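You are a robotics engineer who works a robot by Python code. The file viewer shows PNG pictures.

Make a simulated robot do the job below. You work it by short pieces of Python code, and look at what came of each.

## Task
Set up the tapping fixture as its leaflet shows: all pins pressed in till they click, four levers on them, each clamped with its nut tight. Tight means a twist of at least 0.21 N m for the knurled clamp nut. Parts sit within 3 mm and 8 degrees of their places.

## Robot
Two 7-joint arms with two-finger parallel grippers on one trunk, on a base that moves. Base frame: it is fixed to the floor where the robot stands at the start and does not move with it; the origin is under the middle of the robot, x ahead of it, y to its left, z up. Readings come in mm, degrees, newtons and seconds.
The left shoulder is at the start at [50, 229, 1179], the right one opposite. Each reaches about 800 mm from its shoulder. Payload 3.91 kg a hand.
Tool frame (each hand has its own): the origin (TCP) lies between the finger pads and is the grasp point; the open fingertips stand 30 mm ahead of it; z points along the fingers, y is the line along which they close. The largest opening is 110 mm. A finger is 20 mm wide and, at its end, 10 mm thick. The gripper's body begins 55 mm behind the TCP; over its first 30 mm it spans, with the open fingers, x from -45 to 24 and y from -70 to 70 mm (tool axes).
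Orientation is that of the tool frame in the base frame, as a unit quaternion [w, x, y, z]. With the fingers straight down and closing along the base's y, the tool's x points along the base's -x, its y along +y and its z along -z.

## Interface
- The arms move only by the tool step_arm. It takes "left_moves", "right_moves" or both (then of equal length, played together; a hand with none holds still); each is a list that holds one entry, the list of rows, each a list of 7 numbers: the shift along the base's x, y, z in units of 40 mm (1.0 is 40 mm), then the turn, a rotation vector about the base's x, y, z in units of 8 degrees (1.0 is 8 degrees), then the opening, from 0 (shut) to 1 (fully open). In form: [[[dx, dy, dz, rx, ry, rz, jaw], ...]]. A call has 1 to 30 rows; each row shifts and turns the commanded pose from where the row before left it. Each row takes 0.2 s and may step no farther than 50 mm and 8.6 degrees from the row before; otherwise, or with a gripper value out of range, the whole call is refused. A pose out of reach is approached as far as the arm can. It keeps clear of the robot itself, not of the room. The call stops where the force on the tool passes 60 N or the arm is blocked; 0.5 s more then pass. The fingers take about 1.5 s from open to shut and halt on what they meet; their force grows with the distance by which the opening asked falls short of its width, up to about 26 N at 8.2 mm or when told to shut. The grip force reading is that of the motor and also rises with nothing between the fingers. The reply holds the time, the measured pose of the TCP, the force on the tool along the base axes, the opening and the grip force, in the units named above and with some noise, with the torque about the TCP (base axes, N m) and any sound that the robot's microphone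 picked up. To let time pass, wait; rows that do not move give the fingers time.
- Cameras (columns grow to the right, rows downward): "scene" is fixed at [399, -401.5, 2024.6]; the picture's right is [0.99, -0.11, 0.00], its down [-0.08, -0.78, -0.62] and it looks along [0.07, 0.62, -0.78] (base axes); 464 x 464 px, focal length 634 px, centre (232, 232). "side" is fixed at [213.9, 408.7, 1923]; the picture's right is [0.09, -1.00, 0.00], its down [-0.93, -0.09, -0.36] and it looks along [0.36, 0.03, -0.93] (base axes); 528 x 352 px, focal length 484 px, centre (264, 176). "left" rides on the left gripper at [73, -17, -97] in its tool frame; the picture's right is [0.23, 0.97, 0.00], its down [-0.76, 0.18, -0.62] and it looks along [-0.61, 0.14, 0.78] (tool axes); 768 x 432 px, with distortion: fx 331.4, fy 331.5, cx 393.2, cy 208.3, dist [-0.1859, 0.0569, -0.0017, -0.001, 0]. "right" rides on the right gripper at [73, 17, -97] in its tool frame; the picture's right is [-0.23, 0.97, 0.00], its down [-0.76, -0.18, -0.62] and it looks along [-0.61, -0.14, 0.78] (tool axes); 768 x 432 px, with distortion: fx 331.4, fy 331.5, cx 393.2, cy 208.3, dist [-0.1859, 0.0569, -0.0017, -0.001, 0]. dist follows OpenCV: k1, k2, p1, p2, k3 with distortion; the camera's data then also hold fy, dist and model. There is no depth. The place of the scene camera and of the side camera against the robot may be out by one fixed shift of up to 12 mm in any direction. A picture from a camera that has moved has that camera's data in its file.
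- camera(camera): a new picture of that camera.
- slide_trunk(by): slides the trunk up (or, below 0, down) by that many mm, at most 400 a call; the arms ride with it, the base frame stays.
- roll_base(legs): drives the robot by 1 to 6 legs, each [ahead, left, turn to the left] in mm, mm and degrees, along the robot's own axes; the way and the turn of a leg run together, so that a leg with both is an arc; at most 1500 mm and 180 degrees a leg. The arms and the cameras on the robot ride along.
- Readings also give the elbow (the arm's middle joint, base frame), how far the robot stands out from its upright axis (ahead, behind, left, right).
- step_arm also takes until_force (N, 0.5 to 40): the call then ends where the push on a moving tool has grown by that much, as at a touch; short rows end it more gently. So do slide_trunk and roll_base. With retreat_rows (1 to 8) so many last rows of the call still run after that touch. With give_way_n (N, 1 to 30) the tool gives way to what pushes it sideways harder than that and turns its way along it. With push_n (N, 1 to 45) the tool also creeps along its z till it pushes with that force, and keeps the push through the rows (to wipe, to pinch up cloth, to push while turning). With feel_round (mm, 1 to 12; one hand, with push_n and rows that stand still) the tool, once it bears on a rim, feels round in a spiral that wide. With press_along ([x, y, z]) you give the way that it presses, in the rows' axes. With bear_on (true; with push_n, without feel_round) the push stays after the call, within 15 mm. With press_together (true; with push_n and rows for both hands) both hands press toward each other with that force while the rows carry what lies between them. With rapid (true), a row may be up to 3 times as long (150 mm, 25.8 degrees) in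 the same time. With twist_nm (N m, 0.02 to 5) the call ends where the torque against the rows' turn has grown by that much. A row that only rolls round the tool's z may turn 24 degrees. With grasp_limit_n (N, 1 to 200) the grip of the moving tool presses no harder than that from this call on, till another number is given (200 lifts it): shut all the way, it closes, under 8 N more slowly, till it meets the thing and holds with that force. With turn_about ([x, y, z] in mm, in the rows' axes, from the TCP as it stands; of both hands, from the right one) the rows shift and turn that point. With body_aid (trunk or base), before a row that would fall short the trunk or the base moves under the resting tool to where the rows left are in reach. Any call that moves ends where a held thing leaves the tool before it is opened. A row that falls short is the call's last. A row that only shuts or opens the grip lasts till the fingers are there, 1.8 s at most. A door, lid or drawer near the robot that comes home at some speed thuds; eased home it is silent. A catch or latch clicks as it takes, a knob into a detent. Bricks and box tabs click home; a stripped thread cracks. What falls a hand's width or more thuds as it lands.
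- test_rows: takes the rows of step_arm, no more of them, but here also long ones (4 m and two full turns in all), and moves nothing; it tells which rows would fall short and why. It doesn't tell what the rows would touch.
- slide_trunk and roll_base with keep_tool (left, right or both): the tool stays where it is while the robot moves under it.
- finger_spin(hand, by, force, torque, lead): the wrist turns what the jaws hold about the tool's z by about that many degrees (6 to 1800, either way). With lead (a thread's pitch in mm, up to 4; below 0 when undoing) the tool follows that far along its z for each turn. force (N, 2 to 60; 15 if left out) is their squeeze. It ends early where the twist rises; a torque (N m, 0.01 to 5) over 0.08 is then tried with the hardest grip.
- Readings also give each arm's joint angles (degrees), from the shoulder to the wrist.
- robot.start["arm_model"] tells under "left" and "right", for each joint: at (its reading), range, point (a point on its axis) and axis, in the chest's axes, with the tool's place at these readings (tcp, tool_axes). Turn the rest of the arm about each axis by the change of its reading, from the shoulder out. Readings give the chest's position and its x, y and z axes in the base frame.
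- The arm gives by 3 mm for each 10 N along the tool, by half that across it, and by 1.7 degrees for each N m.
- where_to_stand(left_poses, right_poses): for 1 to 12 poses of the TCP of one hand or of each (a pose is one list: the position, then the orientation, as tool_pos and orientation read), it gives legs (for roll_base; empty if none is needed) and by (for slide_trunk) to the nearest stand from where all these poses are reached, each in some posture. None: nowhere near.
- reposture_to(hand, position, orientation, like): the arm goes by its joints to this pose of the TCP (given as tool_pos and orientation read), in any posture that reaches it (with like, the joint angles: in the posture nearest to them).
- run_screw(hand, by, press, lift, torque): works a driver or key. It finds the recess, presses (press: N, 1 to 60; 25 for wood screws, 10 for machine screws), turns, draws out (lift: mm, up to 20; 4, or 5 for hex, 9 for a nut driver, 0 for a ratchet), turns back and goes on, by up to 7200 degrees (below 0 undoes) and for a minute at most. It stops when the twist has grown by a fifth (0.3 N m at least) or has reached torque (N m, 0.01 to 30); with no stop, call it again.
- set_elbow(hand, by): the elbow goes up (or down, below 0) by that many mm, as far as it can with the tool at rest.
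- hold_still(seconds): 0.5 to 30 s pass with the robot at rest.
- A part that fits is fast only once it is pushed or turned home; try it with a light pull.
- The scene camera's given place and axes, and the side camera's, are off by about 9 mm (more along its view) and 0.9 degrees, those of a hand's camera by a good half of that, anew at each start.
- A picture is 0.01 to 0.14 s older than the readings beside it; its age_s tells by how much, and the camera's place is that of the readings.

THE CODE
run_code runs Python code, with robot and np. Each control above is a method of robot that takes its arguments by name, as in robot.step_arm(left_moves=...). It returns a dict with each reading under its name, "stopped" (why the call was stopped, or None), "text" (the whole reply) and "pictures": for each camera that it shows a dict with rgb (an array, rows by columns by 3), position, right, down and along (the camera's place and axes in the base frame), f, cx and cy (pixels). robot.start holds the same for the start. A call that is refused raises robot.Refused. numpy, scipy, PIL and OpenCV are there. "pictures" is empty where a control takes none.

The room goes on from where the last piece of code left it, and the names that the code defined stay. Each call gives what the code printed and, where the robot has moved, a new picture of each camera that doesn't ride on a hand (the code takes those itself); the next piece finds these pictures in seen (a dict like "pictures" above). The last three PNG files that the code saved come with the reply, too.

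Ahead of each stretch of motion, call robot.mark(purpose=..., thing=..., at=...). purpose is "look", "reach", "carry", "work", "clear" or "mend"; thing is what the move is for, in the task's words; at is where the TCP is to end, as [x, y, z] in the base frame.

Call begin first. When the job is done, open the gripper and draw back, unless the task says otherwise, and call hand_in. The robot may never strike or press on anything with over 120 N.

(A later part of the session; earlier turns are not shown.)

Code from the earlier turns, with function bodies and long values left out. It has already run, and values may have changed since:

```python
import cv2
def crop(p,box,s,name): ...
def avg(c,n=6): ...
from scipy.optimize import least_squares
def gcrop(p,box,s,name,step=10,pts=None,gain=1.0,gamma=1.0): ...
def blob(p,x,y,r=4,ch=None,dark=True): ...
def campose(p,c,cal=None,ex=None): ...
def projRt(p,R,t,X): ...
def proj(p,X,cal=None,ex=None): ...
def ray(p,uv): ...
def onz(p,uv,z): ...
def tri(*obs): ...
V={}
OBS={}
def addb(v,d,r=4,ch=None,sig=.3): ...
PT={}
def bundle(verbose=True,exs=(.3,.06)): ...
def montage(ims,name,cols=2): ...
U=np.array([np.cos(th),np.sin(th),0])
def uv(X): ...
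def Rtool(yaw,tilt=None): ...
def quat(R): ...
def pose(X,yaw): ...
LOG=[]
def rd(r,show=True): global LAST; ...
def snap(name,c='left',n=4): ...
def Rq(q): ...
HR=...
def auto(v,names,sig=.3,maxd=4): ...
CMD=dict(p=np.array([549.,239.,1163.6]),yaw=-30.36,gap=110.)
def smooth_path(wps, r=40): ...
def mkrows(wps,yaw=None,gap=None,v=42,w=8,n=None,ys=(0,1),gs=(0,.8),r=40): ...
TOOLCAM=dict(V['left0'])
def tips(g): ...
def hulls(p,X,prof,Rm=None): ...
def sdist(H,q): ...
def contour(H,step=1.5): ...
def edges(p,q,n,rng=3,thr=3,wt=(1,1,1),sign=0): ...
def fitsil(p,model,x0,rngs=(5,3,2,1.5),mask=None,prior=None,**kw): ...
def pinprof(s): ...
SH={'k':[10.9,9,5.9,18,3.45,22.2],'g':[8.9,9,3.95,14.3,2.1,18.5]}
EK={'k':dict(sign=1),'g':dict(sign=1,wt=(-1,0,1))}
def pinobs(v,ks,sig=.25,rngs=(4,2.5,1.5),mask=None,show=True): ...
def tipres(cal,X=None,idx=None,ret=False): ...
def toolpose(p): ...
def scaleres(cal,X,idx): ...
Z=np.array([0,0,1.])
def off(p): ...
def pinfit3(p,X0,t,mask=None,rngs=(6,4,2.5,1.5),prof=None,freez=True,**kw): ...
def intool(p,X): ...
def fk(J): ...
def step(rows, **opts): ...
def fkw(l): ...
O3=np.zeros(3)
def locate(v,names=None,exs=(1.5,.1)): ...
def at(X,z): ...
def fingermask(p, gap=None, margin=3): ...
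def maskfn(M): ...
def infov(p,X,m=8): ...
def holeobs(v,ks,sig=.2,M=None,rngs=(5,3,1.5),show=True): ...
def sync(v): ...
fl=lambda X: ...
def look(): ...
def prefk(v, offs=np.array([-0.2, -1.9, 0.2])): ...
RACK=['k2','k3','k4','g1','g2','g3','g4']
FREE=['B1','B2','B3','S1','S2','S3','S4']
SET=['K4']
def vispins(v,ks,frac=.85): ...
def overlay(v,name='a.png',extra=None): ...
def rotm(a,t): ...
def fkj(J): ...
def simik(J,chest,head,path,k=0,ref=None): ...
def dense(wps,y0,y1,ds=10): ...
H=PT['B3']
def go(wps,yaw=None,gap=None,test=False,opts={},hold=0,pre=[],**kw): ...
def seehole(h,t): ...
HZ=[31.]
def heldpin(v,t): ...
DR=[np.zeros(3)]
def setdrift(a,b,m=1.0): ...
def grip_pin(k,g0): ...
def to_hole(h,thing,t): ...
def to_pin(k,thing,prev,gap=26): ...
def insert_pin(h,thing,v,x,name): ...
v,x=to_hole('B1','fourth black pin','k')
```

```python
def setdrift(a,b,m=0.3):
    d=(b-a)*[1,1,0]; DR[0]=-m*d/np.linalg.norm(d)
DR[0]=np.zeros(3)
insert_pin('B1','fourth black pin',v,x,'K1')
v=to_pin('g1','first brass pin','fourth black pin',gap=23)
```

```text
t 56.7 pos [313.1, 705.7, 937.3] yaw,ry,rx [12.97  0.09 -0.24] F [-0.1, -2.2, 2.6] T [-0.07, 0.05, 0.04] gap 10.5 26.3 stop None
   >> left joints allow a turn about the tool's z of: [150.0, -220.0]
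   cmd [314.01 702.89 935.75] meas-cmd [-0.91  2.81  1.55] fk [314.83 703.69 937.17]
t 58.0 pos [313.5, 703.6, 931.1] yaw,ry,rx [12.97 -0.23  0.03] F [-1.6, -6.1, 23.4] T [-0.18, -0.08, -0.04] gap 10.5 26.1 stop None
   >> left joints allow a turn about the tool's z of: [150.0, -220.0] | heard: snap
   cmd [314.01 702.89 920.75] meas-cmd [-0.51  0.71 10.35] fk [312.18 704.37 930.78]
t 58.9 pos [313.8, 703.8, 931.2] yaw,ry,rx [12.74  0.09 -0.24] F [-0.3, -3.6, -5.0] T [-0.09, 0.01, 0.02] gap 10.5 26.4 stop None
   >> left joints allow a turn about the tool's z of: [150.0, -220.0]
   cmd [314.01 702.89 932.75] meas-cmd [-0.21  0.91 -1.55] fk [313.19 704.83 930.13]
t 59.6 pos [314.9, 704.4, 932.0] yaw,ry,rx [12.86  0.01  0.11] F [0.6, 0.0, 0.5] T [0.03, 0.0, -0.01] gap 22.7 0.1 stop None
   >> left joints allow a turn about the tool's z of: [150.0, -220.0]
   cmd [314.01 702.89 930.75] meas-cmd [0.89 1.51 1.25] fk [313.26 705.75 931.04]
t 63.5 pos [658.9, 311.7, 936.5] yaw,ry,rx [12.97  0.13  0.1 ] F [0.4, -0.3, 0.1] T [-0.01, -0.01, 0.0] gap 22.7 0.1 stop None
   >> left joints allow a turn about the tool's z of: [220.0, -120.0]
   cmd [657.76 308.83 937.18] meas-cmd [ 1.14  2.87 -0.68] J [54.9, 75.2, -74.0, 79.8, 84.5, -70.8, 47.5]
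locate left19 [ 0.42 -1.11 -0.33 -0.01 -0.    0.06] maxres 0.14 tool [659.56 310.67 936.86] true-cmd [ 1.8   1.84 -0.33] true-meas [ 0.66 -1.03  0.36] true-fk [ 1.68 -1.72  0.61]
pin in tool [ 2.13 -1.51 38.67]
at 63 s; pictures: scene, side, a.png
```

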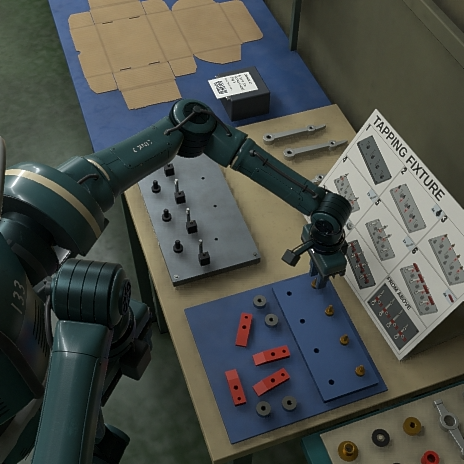

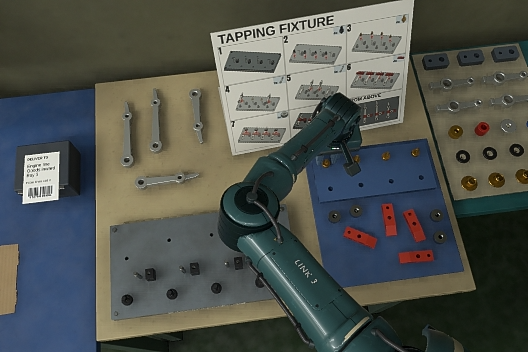

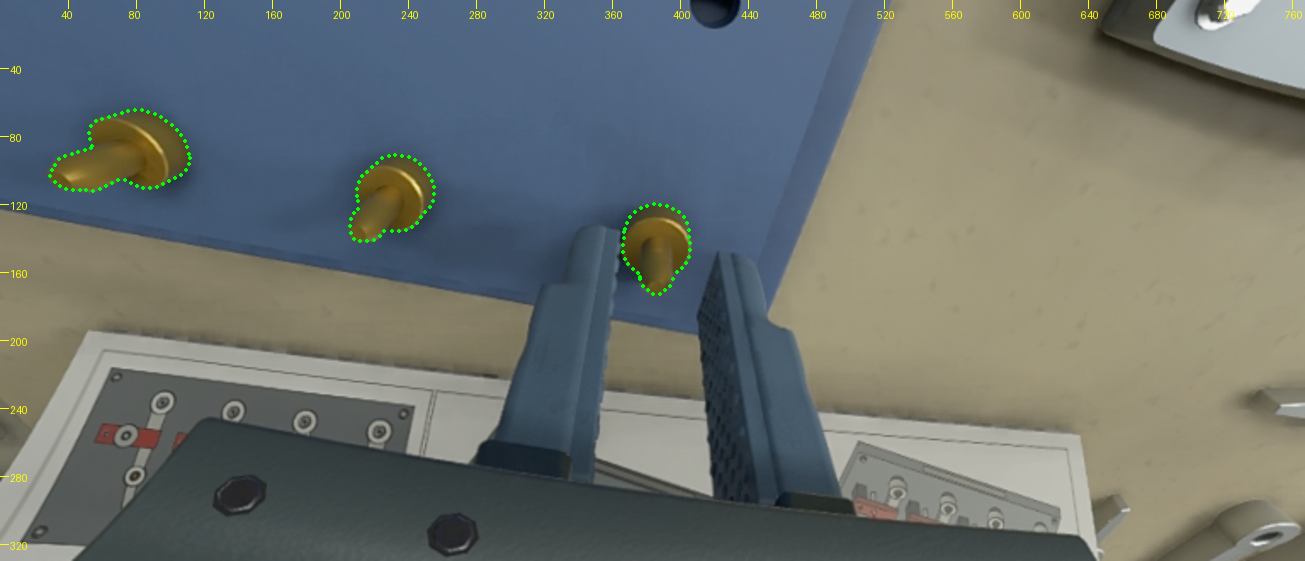

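```python
p=V[v]
montage([gcrop(p,(355,115,415,180),10,None,gamma=.8),gcrop(p,(200,85,260,150),10,None,gamma=.8),gcrop(p,(25,55,115,120),7,None,gamma=.8),gcrop(p,(50,225,115,295),10,None)],'a.png')
```

```text
at 63 s; pictures: a.png
```

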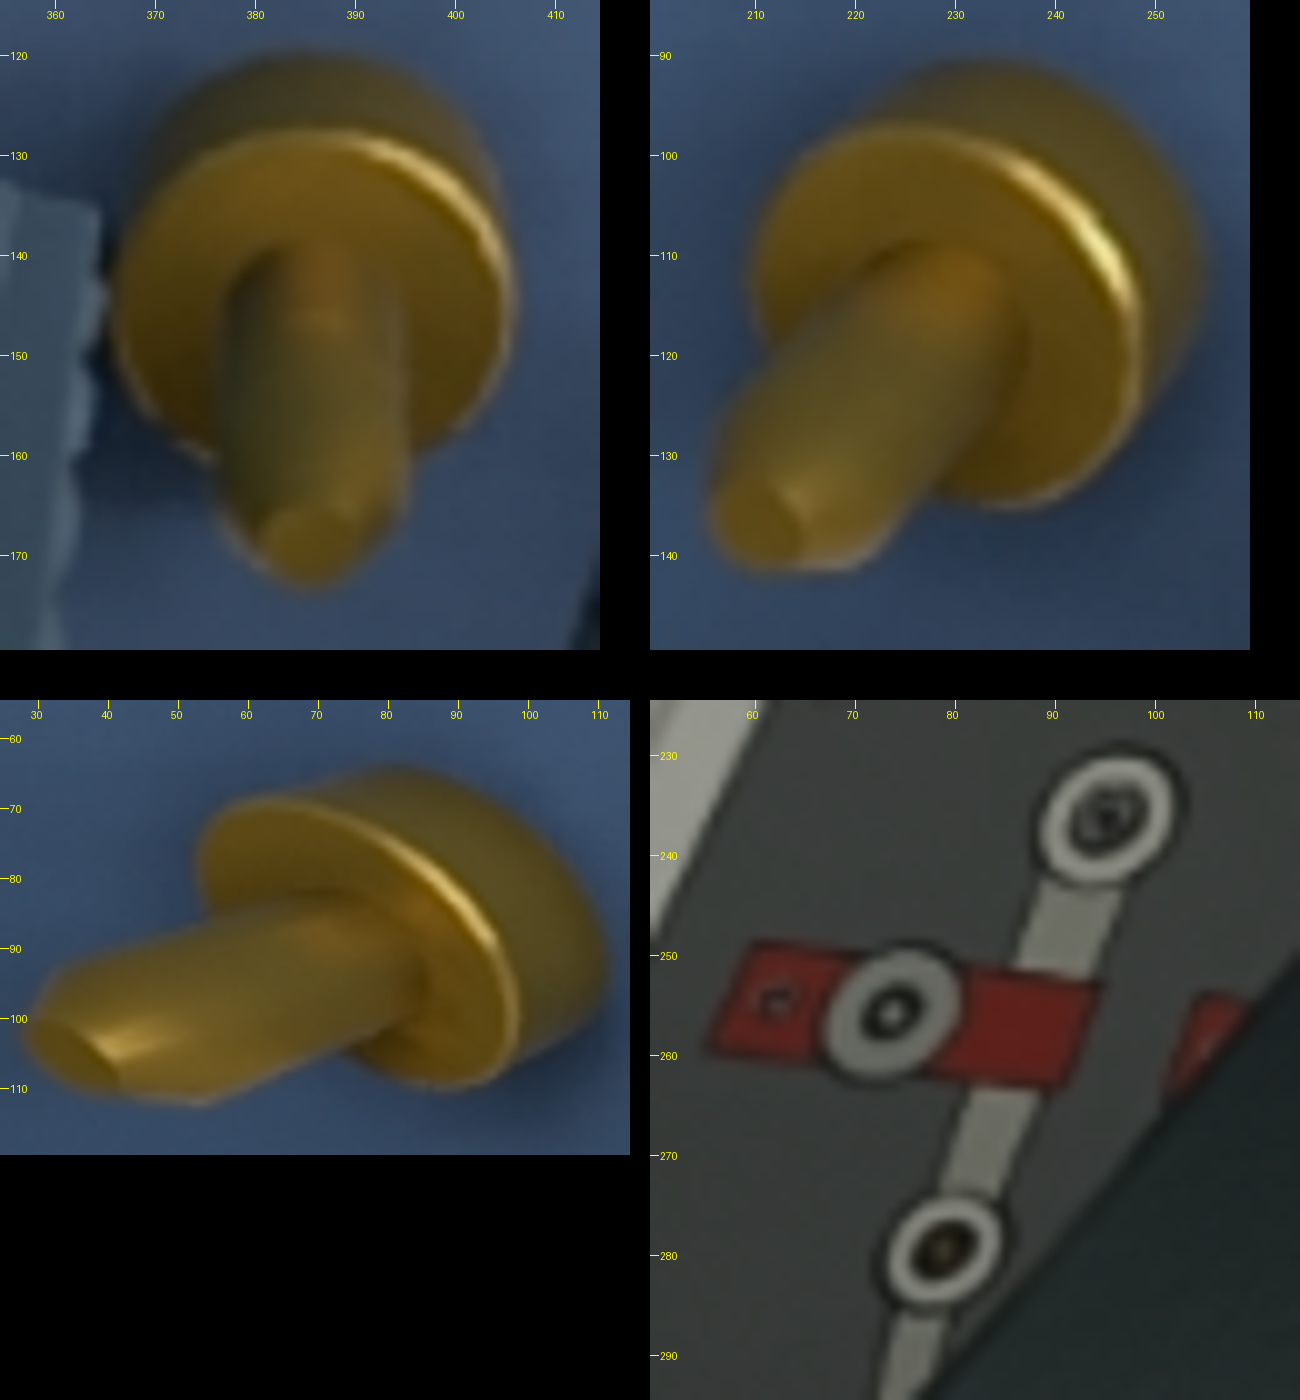

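```python
grip_pin('g1',15)
v,x=to_hole('S4','first brass pin','g')
```

```text
t 64.8 pos [656.5, 309.3, 929.6] yaw,ry,rx [12.86  0.01  0.11] F [0.5, -0.3, -0.8] T [0.01, -0.04, 0.0] gap 6.6 26.3 stop None
   >> left joints allow a turn about the tool's z of: [220.0, -120.0]
   cmd [657.96 308.6  928.88] meas-cmd [-1.46  0.7   0.72] fk [655.15 311.04 928.22]
pin in tool [-1.97 -1.74 29.44]
held pin [-0.05 -0.06  0.  ] 19 0.00121641978969933
t 67.4 pos [460.9, 452.1, 953.9] yaw,ry,rx [12.86  0.01  0.11] F [-0.5, 0.0, 0.0] T [0.01, 0.04, -0.01] gap 6.6 26.5 stop None
   >> left joints allow a turn about the tool's z of: [210.0, -130.0]
   cmd [460.85 452.93 951.11] meas-cmd [ 0.05 -0.83  2.79] J [53.5, 115.7, -96.6, 114.1, 88.4, -47.5, 41.3]
['S1', 'S2', 'S3']
locate left21 [-0.77 -1.59 -0.55 -0.02  0.02  0.04] maxres 0.08 tool [462.1  451.59 952.46] true-cmd [ 1.25 -1.34  1.35] true-meas [ 1.2  -0.51 -1.44] true-fk [ 0.79 -1.5   0.26]
held pin [ 0.04 -0.03  0.  ] 20 0.2290762358362084
own rim [0.08 0.08] 21 0.013500748493811443
locate left21 [-0.89 -1.64 -0.48 -0.03  0.01  0.02] maxres 0.09 tool [462.   451.5  952.54] true-cmd [ 1.15 -1.42  1.43] true-meas [ 1.1  -0.6  -1.36] true-fk [ 0.69 -1.58  0.34]
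hole in tool [ 0.88  1.53 61.43]
at 67 s; pictures: scene, side, a.png
```

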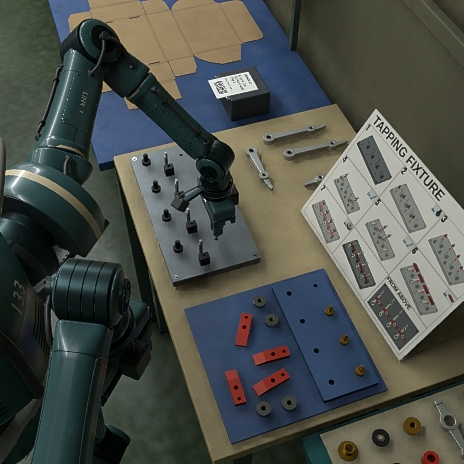

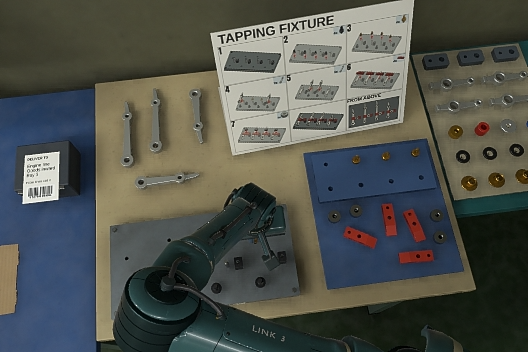

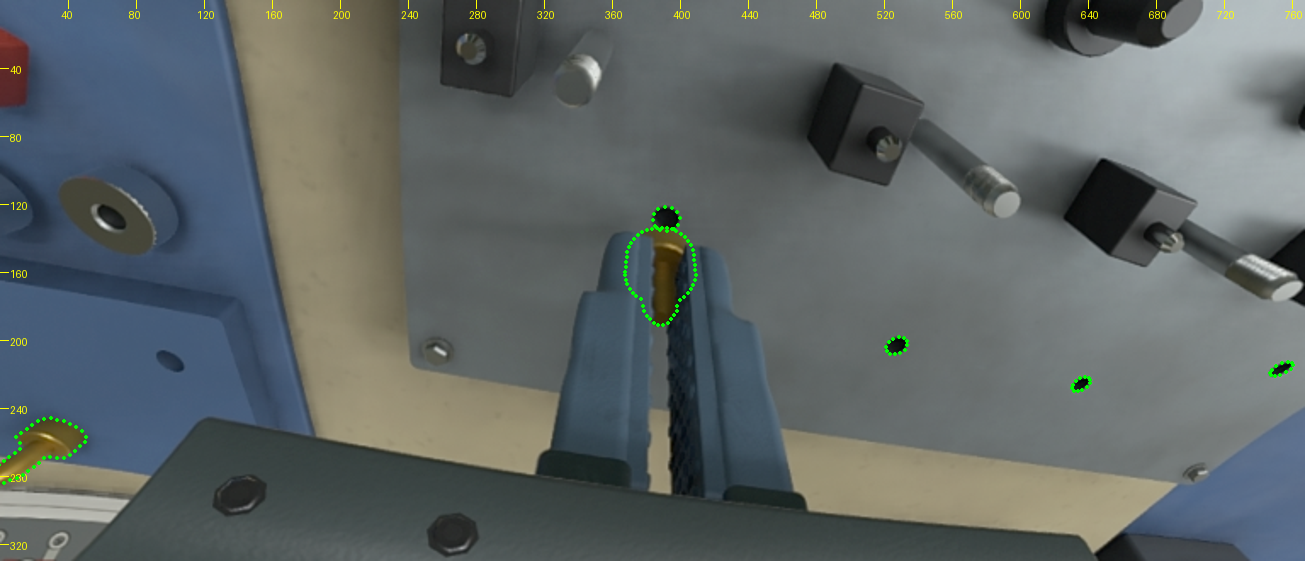

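```python
HZ[0]=30.65; x,_=heldpin(v,'g')
def grip_pin(k,g0):
    o=CMD['p']-fkw(LAST)
    d=PT[k]+Z*30.8-CMD['p']-DR[0]
    step([(d*[1,1,.6],0,g0+4),(d*[0,0,.4],0,g0),(O3,0,0)])
    RACK.remove(k)
    v=look(); prefk(v,o); ks,mk=vispins(v,RACK,.6)
    if ks: pinobs(v,ks,mask=mk,show=False)
    holeobs(v,RH,show=False)
    if any(vv==v for vv,_ in OBS): locate(v,keep=True,exs=(.5,.1))
    q=intool(V[v],PT[k]); print('pin in tool',q); HZ[0]=q[2]; sync(v); heldpin(v,k[0])
    PT['R'+k]=PT[k]-Z*9; HR['R'+k]=4.2; RH.append('R'+k)
    return v
RH=['Rg1']; PT['Rg1']=PT['g1']-Z*9; HR['Rg1']=4.2
def locate(v,names=None,exs=(1.5,.1),keep=True):
    p=V[v]; ks=[k for vv,k in OBS if vv==v and (names is None or k in names)]
    e0=p.get('ex',np.zeros(6)).copy() if keep else np.zeros(6)
    X=np.array([PT[k] for k in ks]); o=np.array([OBS[(v,k)][0] for k in ks]); sg=np.array([OBS[(v,k)][1] for k in ks])
    f=lambda e:np.r_[((proj(p,X,ex=e)-o)/sg[:,None]).ravel(),(e-e0)/np.array([exs[0]]*3+[exs[1]]*3)]
    s=least_squares(f,e0,loss='soft_l1',f_scale=2); p['ex']=s.x
    t=toolpose(p)[1]
    print('locate',v,ks,'maxres %.2f'%np.abs(proj(p,X)-o).max(),'tool',t,'true-cmd',t-CMD['p'],'true-meas',t-p['tool'],'true-fk',t-fkw(LAST))
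    return t
def to_pin(k,thing,prev,gap=26):
    robot.mark(purpose='clear',thing=prev,at=fl(at(CMD['p'],1000)))
    step([(-Z*2,0,gap)])
    T=PT[k]+Z*31; setdrift(CMD['p'],T)
    robot.mark(purpose='reach',thing=thing,at=fl(T))
    go([at(CMD['p'],1000),at(T,1000),T+Z*8],r=40)
    v=look(); prefk(v,np.array([1,-1.5,0])); ks,mk=vispins(v,RACK,.6); pinobs(v,ks,mask=mk,show=False); holeobs(v,RH,sig=.4); locate(v); print('pin in tool',intool(V[v],PT[k])); overlay(v,'b.png'); sync(v)
    assert np.linalg.norm(intool(V[v],PT[k])-[0,0,39])<4.5
    return v
insert_pin('S4','first brass pin',v,x,'G4')
```

```text
held pin [-0.55  0.04 -0.  ] 20 0.027039354289286166
t 68.6 pos [459.1, 453.9, 936.9] yaw,ry,rx [12.86  0.01  0.11] F [-0.6, 0.1, 4.8] T [0.0, 0.0, -0.01] gap 6.6 25.9 stop None
   >> left joints allow a turn about the tool's z of: [210.0, -130.0]
   cmd [460.19 452.89 935.76] meas-cmd [-1.09  1.01  1.14] fk [459.59 454.41 936.39]
t 69.9 pos [459.5, 453.3, 931.3] yaw,ry,rx [12.86 -0.33  0.15] F [0.9, 0.9, 24.1] T [0.0, 0.07, 0.0] gap 6.6 26.0 stop None
   >> left joints allow a turn about the tool's z of: [210.0, -130.0] | heard: snap
   cmd [460.19 452.89 920.76] meas-cmd [-0.69  0.41 10.54] fk [458.64 452.21 930.82]
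t 70.7 pos [459.8, 453.5, 931.3] yaw,ry,rx [12.74  0.   -0.  ] F [0.8, 0.1, -5.6] T [-0.02, -0.06, 0.0] gap 6.6 25.9 stop None
   >> left joints allow a turn about the tool's z of: [210.0, -130.0]
   cmd [460.19 452.89 932.76] meas-cmd [-0.39  0.61 -1.46] fk [460.41 452.99 931.26]
at 71 s; pictures: scene, side
```

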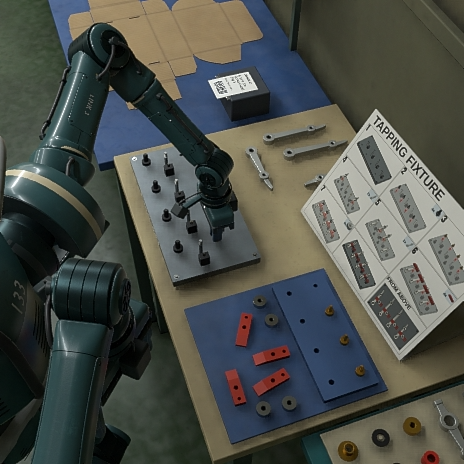

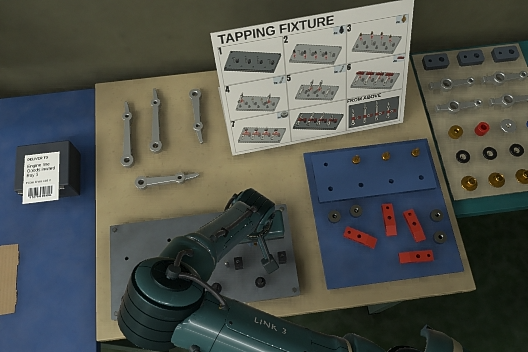

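```python
v=to_pin('g2','second brass pin','first brass pin',gap=23)
grip_pin('g2',15)
v,x=to_hole('S3','second brass pin','g')
```

```text
t 71.4 pos [461.1, 453.4, 933.7] yaw,ry,rx [12.74  0.   -0.  ] F [0.2, 0.0, 0.1] T [0.01, -0.01, 0.01] gap 22.5 0.1 stop None
   >> left joints allow a turn about the tool's z of: [210.0, -130.0]
   cmd [460.19 452.89 930.76] meas-cmd [0.91 0.51 2.94] fk [460.3  453.96 932.56]
t 74.2 pos [672.3, 242.4, 938.2] yaw,ry,rx [12.74  0.   -0.  ] F [-0.9, -0.2, -0.1] T [-0.02, 0.01, -0.01] gap 22.5 0.0 stop None
   >> left joints allow a turn about the tool's z of: [220.0, -120.0]
   cmd [673.33 240.39 937.17] meas-cmd [-1.03  2.01  1.03] J [58.9, 65.9, -74.6, 77.2, 80.8, -74.5, 53.9]
left22 Rg1 [-0.22  0.3   0.44] 35 0.0 
locate left22 ['g2', 'g3', 'g4', 'Rg1'] maxres 0.12 tool [672.92 240.9  936.92] true-cmd [-0.41  0.51 -0.25] true-meas [ 0.62 -1.5  -1.28] true-fk [ 1.21 -1.89  0.08]
pin in tool [-0.28 -0.63 38.75]
t 75.5 pos [673.5, 240.7, 928.2] yaw,ry,rx [12.74  0.   -0.  ] F [-0.3, -0.2, 1.0] T [-0.03, -0.01, -0.01] gap 6.2 26.4 stop None
   >> left joints allow a turn about the tool's z of: [220.0, -120.0]
   cmd [673.54 240.17 928.97] meas-cmd [-0.04  0.53 -0.77] fk [672.72 242.75 928.71]
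locate left23 ['g3', 'Rg1'] maxres 0.11 tool [673.96 239.93 929.05] true-cmd [ 0.42 -0.25  0.08] true-meas [ 0.46 -0.77  0.85] true-fk [ 1.23 -2.82  0.34]
pin in tool [ 0.48  0.59 30.88]
held pin [ 0.7   0.14 -0.  ] 26 0.021659997433024714
t 78.8 pos [466.0, 550.2, 950.7] yaw,ry,rx [12.74  0.   -0.  ] F [-0.2, 0.3, -0.9] T [0.0, -0.01, -0.01] gap 6.2 26.1 stop None
   >> left joints allow a turn about the tool's z of: [190.0, -160.0]
   cmd [467.97 549.01 951.11] meas-cmd [-1.97  1.19 -0.41] J [60.0, 117.7, -104.8, 97.2, 101.6, -47.7, 16.2]
['S1', 'S2', 'G4']
locate left24 ['S1', 'S2', 'G4'] maxres 0.07 tool [466.03 549.9  949.92] true-cmd [-1.94  0.89 -1.19] true-meas [ 0.03 -0.3  -0.78] true-fk [ 0.61 -2.07 -0.33]
held pin [ 0.87 -0.09 -0.  ] 26 0.1906928221220342
own rim [-0.17 -0.02] 8 0.035418619092581594
hole in tool [-1.72 -1.3  58.81]
at 79 s; pictures: scene, side, b.png, a.png
```

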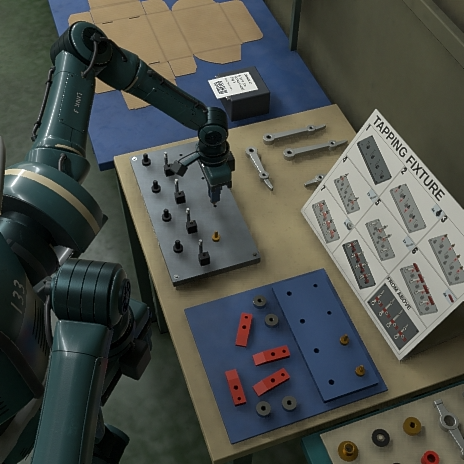

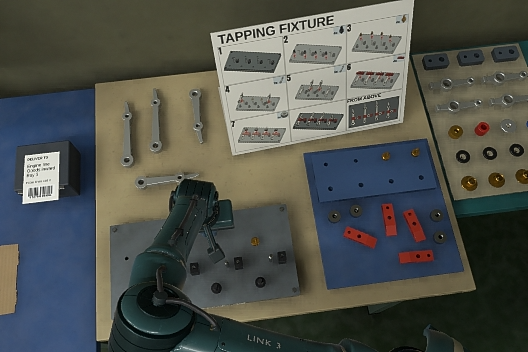

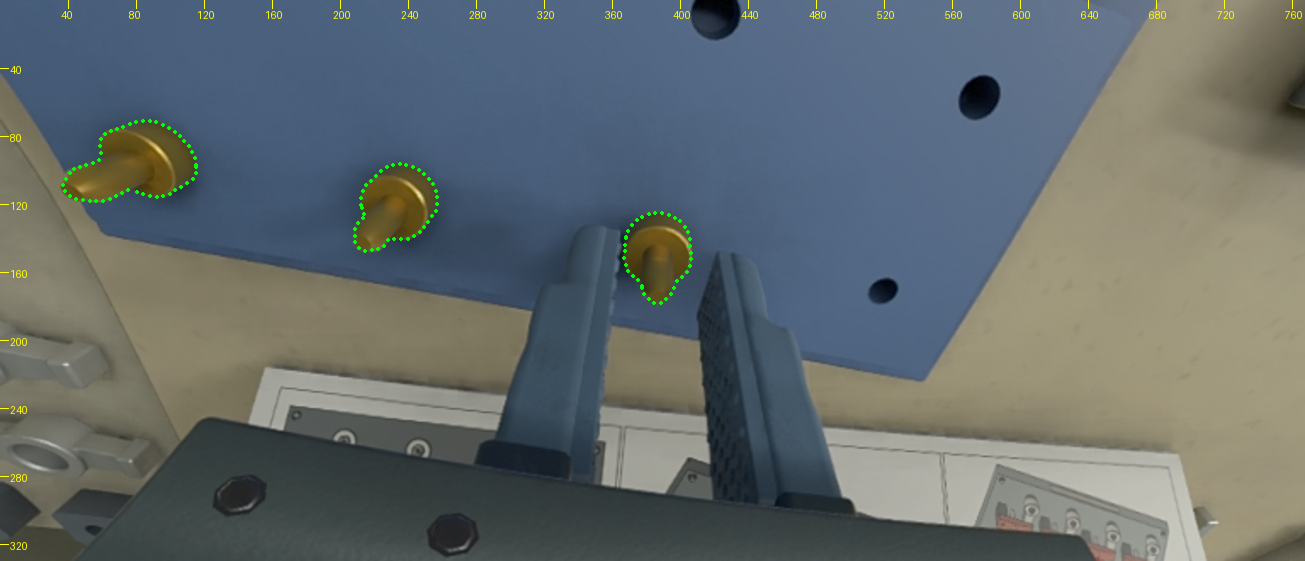

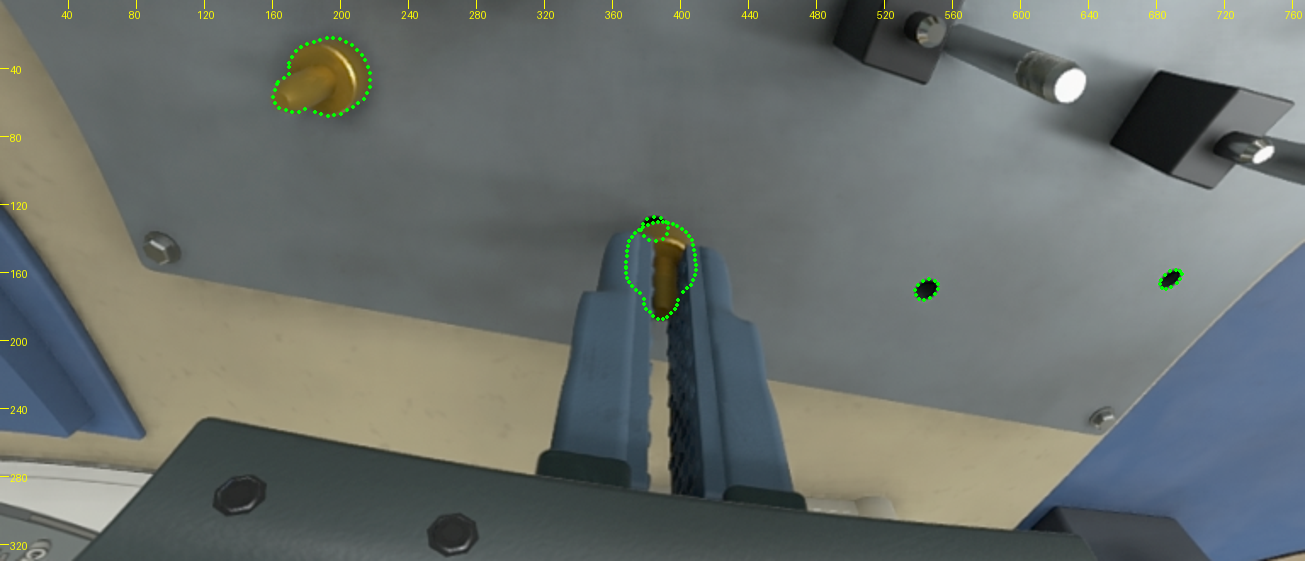

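```python
x=np.array([.6,0,0]); HR['Rg1']=4.6
insert_pin('S3','second brass pin',v,x,'G3')
v=to_pin('g3','third brass pin','second brass pin',gap=23)
for k in RH: HR[k]=4.6
grip_pin('g3',15)
v,x=to_hole('S2','third brass pin','g')
```

```text
t 80.0 pos [469.2, 549.6, 938.8] yaw,ry,rx [12.74  0.24  0.09] F [-2.3, -0.1, 3.5] T [-0.01, 0.14, -0.01] gap 6.2 25.8 stop None
   >> left joints allow a turn about the tool's z of: [190.0, -160.0]
   cmd [468.56 549.43 935.99] meas-cmd [0.64 0.17 2.81] fk [469.83 549.38 938.5 ]
t 81.3 pos [468.7, 549.1, 930.9] yaw,ry,rx [12.86  0.25  0.2 ] F [-5.4, -0.4, 19.8] T [0.02, 0.2, -0.01] gap 6.2 26.0 stop None
   >> left joints allow a turn about the tool's z of: [190.0, -160.0] | heard: snap
   cmd [468.56 549.43 920.99] meas-cmd [ 0.14 -0.33  9.91] fk [468.85 549.47 930.86]
t 82.2 pos [469.0, 549.2, 930.9] yaw,ry,rx [12.86  0.47  0.06] F [-3.3, -0.1, -6.6] T [0.01, 0.11, 0.01] gap 6.2 25.8 stop None
   >> left joints allow a turn about the tool's z of: [190.0, -160.0]
   cmd [468.56 549.43 932.99] meas-cmd [ 0.44 -0.23 -2.09] fk [469.   548.51 931.94]
t 82.9 pos [470.0, 548.8, 933.4] yaw,ry,rx [12.74  0.11 -0.01] F [0.0, -0.6, 0.3] T [0.01, 0.05, 0.03] gap 22.6 0.1 stop None
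   >> left joints allow a turn about the tool's z of: [190.0, -160.0]
   cmd [468.56 549.43 930.99] meas-cmd [ 1.44 -0.63  2.41] fk [470.63 549.19 932.5 ]
t 86.4 pos [688.9, 174.1, 940.2] yaw,ry,rx [12.74  0.11 -0.01] F [-0.1, 0.9, 0.4] T [-0.01, -0.01, -0.01] gap 22.6 0.0 stop None
   >> left joints allow a turn about the tool's z of: [230.0, -110.0]
   cmd [688.82 171.92 937.18] meas-cmd [0.08 2.18 3.02] J [63.1, 55.4, -75.2, 70.5, 78.4, -78.0, 57.5]
left25 Rg1 [-0.07  1.16 -0.04] 28 0.01 
left25 Rg2 [-0.16  0.93  0.46] 34 0.0 
locate left25 ['g3', 'g4', 'Rg1', 'Rg2'] maxres 0.17 tool [689.9  172.49 939.8 ] true-cmd [1.08 0.57 2.62] true-meas [ 1.   -1.61 -0.4 ] true-fk [ 1.36 -2.24 -0.23]
pin in tool [ 1.19 -0.33 41.62]
t 87.6 pos [688.7, 171.7, 928.2] yaw,ry,rx [12.74  0.11 -0.01] F [1.1, -0.6, 0.5] T [0.01, 0.0, 0.0] gap 6.6 25.9 stop None
   >> left joints allow a turn about the tool's z of: [230.0, -110.0]
   cmd [688.97 171.67 928.98] meas-cmd [-0.27  0.03 -0.78] fk [688.57 172.52 929.84]
locate left26 ['g4', 'Rg1', 'Rg2'] maxres 0.10 tool [689.78 171.05 928.98] true-cmd [ 0.81 -0.62  0.  ] true-meas [ 1.08 -0.65  0.78] true-fk [ 1.21 -1.47 -0.86]
pin in tool [ 0.71  1.04 30.8 ]
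held pin [ 0.81  0.17 -0.  ] 26 0.020591478355200366
t 91.7 pos [447.3, 640.1, 950.3] yaw,ry,rx [12.74  0.   -0.  ] F [0.0, -0.5, 0.4] T [0.02, -0.01, 0.0] gap 6.6 26.0 stop None
   >> left joints allow a turn about the tool's z of: [170.0, -200.0]
   cmd [447.55 638.8  951.12] meas-cmd [-0.25  1.3  -0.82] J [67.9, 118.9, -112.9, 80.6, 111.7, -51.4, -5.2]
['S1', 'G3']
locate left27 ['S1', 'G3'] maxres 0.31 tool [448.1  639.59 950.63] true-cmd [ 0.55  0.8  -0.49] true-meas [ 0.8  -0.51  0.33] true-fk [ 0.15 -1.17  0.64]
held pin [ 0.96  0.   -0.  ] 27 0.1738901213547308
own rim [-0.13 -0.08] 17 0.008396785465890844
locate left27 ['S1', 'G3', 'S2'] maxres 0.30 tool [448.11 639.6  950.67] true-cmd [ 0.56  0.8  -0.45] true-meas [ 0.81 -0.5   0.37] true-fk [ 0.16 -1.17  0.67]
hole in tool [ 0.75 -0.72 59.55]
at 92 s; pictures: scene, side, b.png, a.png
```

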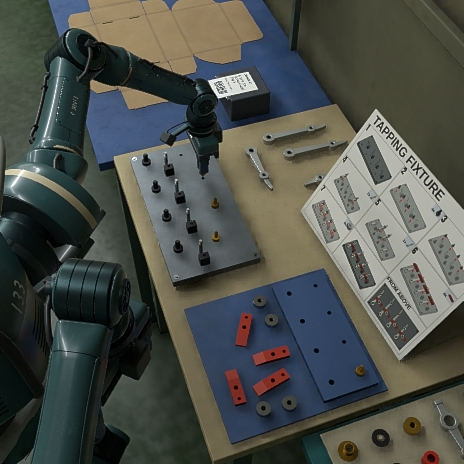

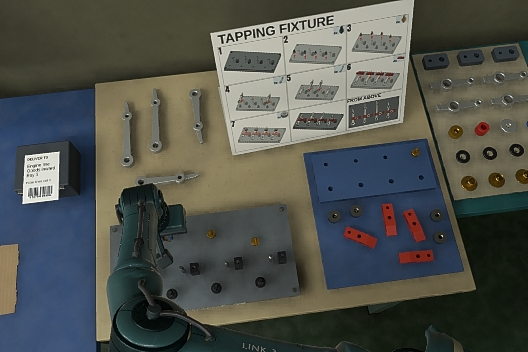

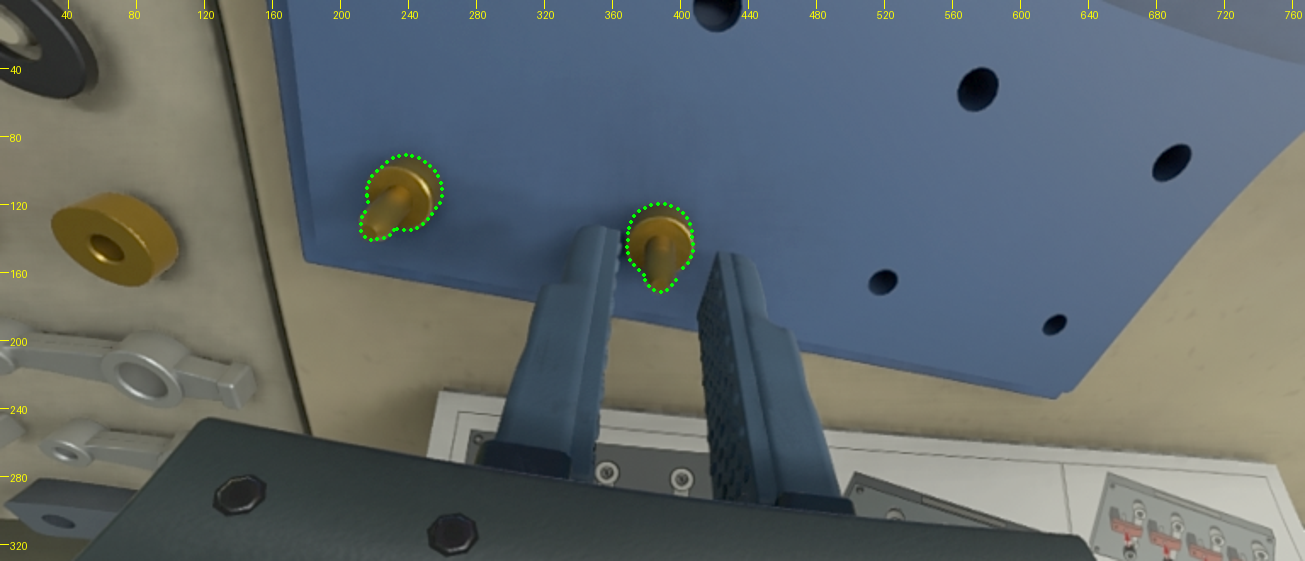

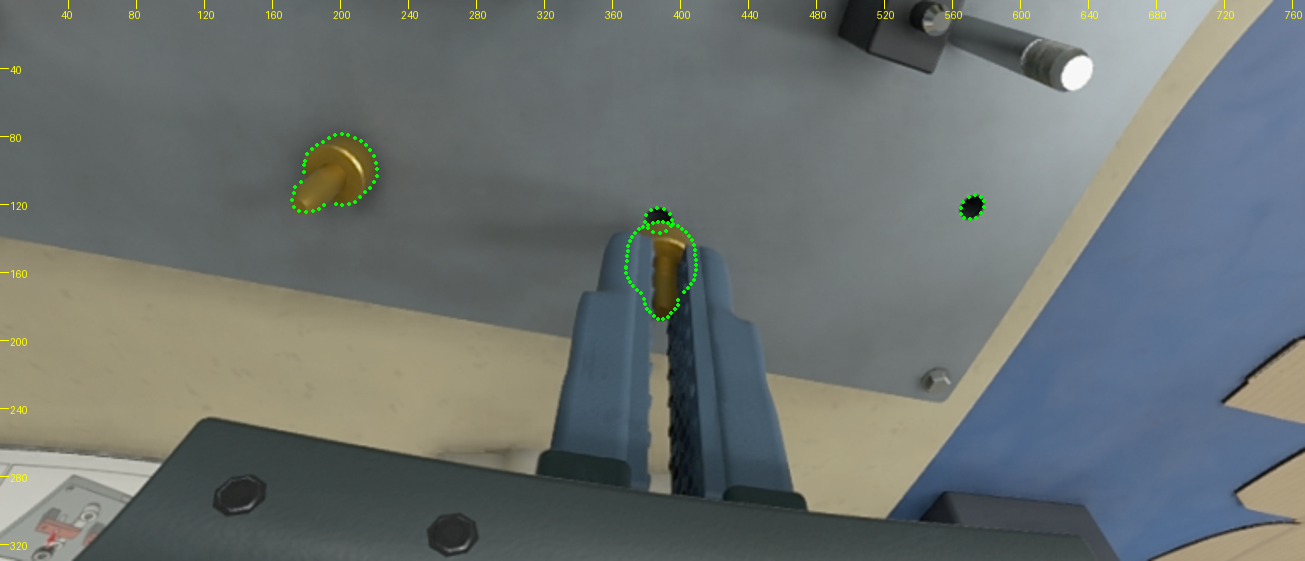

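```python
x=np.array([.7,0,0])
insert_pin('S2','third brass pin',v,x,'G2')
for k in RH: HR[k]=4.6
v=to_pin('g4','fourth brass pin','third brass pin',gap=23)
DR[0]=np.zeros(3)
grip_pin('g4',15)
v,x=to_hole('S1','fourth brass pin','g')
```

```text
t 92.9 pos [448.7, 639.2, 937.9] yaw,ry,rx [12.86  0.01  0.11] F [0.4, 1.0, 2.6] T [0.06, 0.02, 0.01] gap 6.6 26.5 stop None
   >> left joints allow a turn about the tool's z of: [170.0, -200.0]
   cmd [448.23 639.2  935.93] meas-cmd [0.47 0.   1.97] fk [448.31 640.54 936.78]
t 94.2 pos [447.3, 639.3, 932.6] yaw,ry,rx [12.97 -0.53  0.41] F [1.8, 3.7, 25.3] T [0.06, -0.02, -0.04] gap 6.6 25.8 stop None
   >> left joints allow a turn about the tool's z of: [170.0, -200.0] | heard: snap
   cmd [448.23 639.2  920.93] meas-cmd [-0.93  0.1  11.67] fk [447.64 639.13 930.76]
t 95.0 pos [447.5, 639.5, 932.6] yaw,ry,rx [12.63  0.   -0.  ] F [1.9, 3.9, -5.0] T [0.13, -0.08, 0.02] gap 6.6 26.3 stop None
   >> left joints allow a turn about the tool's z of: [170.0, -200.0]
   cmd [448.23 639.2  932.93] meas-cmd [-0.73  0.3  -0.33] fk [447.34 640.41 931.08]
t 95.8 pos [446.8, 638.8, 931.0] yaw,ry,rx [12.63  0.   -0.  ] F [-0.6, -0.2, 0.1] T [0.03, -0.01, -0.06] gap 22.6 0.1 stop None
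   >> left joints allow a turn about the tool's z of: [170.0, -200.0]
   cmd [448.23 639.2  930.93] meas-cmd [-1.43 -0.4   0.07] fk [447.95 638.95 931.05]
t 100.0 pos [702.4, 100.7, 935.8] yaw,ry,rx [12.63  0.01  0.11] F [0.3, 0.4, -0.4] T [0.0, -0.02, -0.02] gap 22.6 0.0 stop None
   >> left joints allow a turn about the tool's z of: [230.0, -110.0]
   cmd [704.23 103.52 937.21] meas-cmd [-1.83 -2.82 -1.41] J [66.2, 42.6, -75.9, 59.5, 76.0, -79.3, 59.1]
left28 Rg1 [ 1.38  1.1  -0.1 ] 26 0.01 
left28 Rg2 [ 1.2   0.77 -0.03] 28 0.02 
left28 Rg3 [1.   0.48 0.03] 34 0.02 
locate left28 ['g4', 'Rg1', 'Rg2', 'Rg3'] maxres 0.21 tool [703.72  99.54 935.32] true-cmd [-0.51 -3.98 -1.89] true-meas [ 1.32 -1.16 -0.48] true-fk [ 0.19 -1.64 -0.31]
pin in tool [-1.31  3.62 37.13]
t 101.3 pos [703.6, 105.7, 930.0] yaw,ry,rx [12.63 -0.11  0.01] F [-0.1, 0.5, 0.5] T [-0.02, 0.01, 0.03] gap 6.6 25.9 stop None
   >> left joints allow a turn about the tool's z of: [230.0, -110.0]
   cmd [704.23 103.52 929.01] meas-cmd [-0.63  2.18  0.99] fk [704.27 107.06 930.41]
locate left29 ['Rg1', 'Rg2', 'Rg3'] maxres 0.12 tool [704.32 104.39 930.12] true-cmd [0.09 0.87 1.12] true-meas [ 0.72 -1.31  0.12] true-fk [ 0.05 -2.66 -0.29]
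pin in tool [ 0.4  -0.89 31.91]
held pin [ 0.46  0.03 -0.  ] 26 0.02693378064284957
t 106.2 pos [400.2, 723.0, 951.3] yaw,ry,rx [12.63  0.   -0.  ] F [0.0, 0.3, 0.2] T [0.01, -0.01, 0.0] gap 6.6 26.2 stop None
   >> left joints allow a turn about the tool's z of: [150.0, -210.0]
   cmd [399.98 722.56 951.12] meas-cmd [0.22 0.44 0.18] J [80.8, 121.8, -121.7, 63.4, 115.0, -57.9, -24.1]
['G2']
locate left30 ['G2'] maxres 0.02 tool [400.82 722.84 950.09] true-cmd [ 0.84  0.28 -1.03] true-meas [ 0.62 -0.16 -1.21] true-fk [-0.03 -1.19  0.15]
held pin [ 0.58 -0.01 -0.  ] 26 0.01393550304961798
own rim [-0.08 -0.2 ] 16 0.02381031771186315
locate left30 ['G2', 'S1'] maxres 0.15 tool [400.77 722.95 950.34] true-cmd [ 0.79  0.4  -0.78] true-meas [ 0.57 -0.05 -0.96] true-fk [-0.07 -1.07  0.4 ]
hole in tool [ 1.13 -0.47 59.22]
at 106 s; pictures: scene, side, b.png, a.png
```

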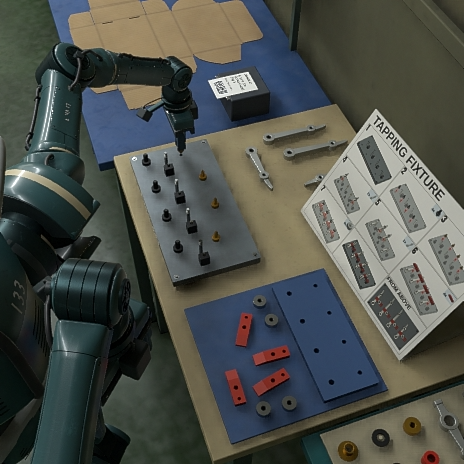

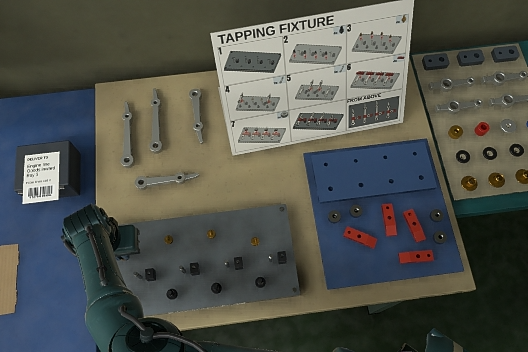

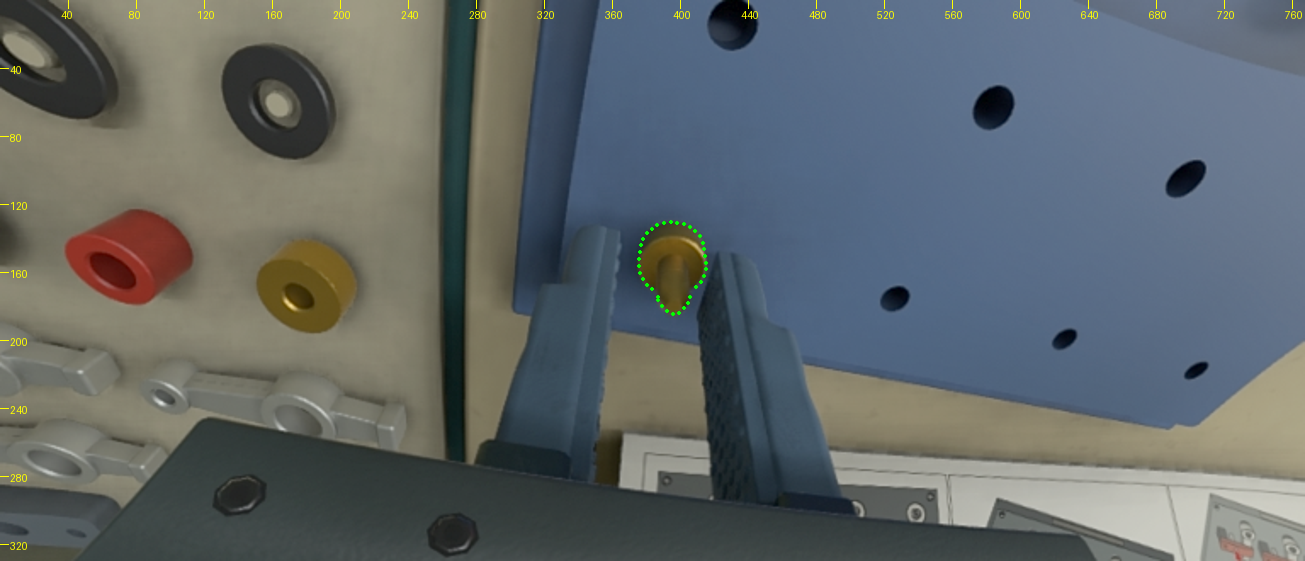

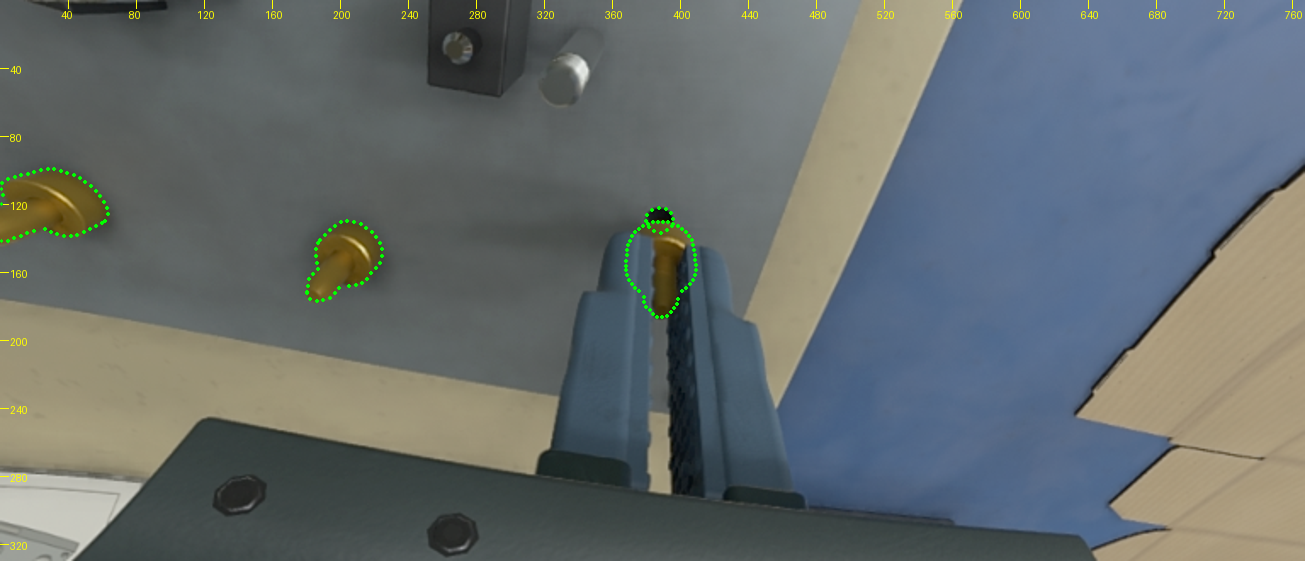

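```python
x=np.array([.35,0,0]); DR[0]=np.zeros(3)
insert_pin('S1','fourth brass pin',v,x,'G1')
snap('side2','side');snap('scene2','scene')
montage([gcrop(V['left3'],(660,270,768,370),7,None),gcrop(V['left2'],(640,230,768,370),5,None),gcrop(V['scene0'],(240,115,355,195),6.5,None),gcrop(V['side0'],(110,80,215,195),6,None)],'a.png')
```

```text
t 107.3 pos [400.3, 723.0, 940.5] yaw,ry,rx [12.74 -0.44  0.16] F [0.9, -0.6, 3.3] T [-0.01, -0.05, 0.03] gap 6.6 26.4 stop None
   >> left joints allow a turn about the tool's z of: [150.0, -210.0]
   cmd [400.29 722.41 937.03] meas-cmd [0.01 0.59 3.47] fk [398.9  724.7  939.43]
t 108.6 pos [400.4, 722.9, 933.4] yaw,ry,rx [12.86 -0.34  0.04] F [1.1, -2.4, 19.3] T [-0.06, -0.02, -0.01] gap 6.8 25.7 stop None
   >> left joints allow a turn about the tool's z of: [150.0, -210.0] | heard: snap
   cmd [400.29 722.41 922.03] meas-cmd [ 0.11  0.49 11.37] fk [399.48 722.81 931.81]
t 109.3 pos [400.7, 723.1, 933.3] yaw,ry,rx [12.63 -0.03 -0.23] F [0.7, -2.4, -8.1] T [-0.11, -0.07, -0.01] gap 6.8 25.8 stop None
   >> left joints allow a turn about the tool's z of: [150.0, -210.0]
   cmd [400.29 722.41 934.03] meas-cmd [ 0.41  0.69 -0.73] fk [399.83 722.58 932.45]
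at 109 s; pictures: scene, side, a.png
```

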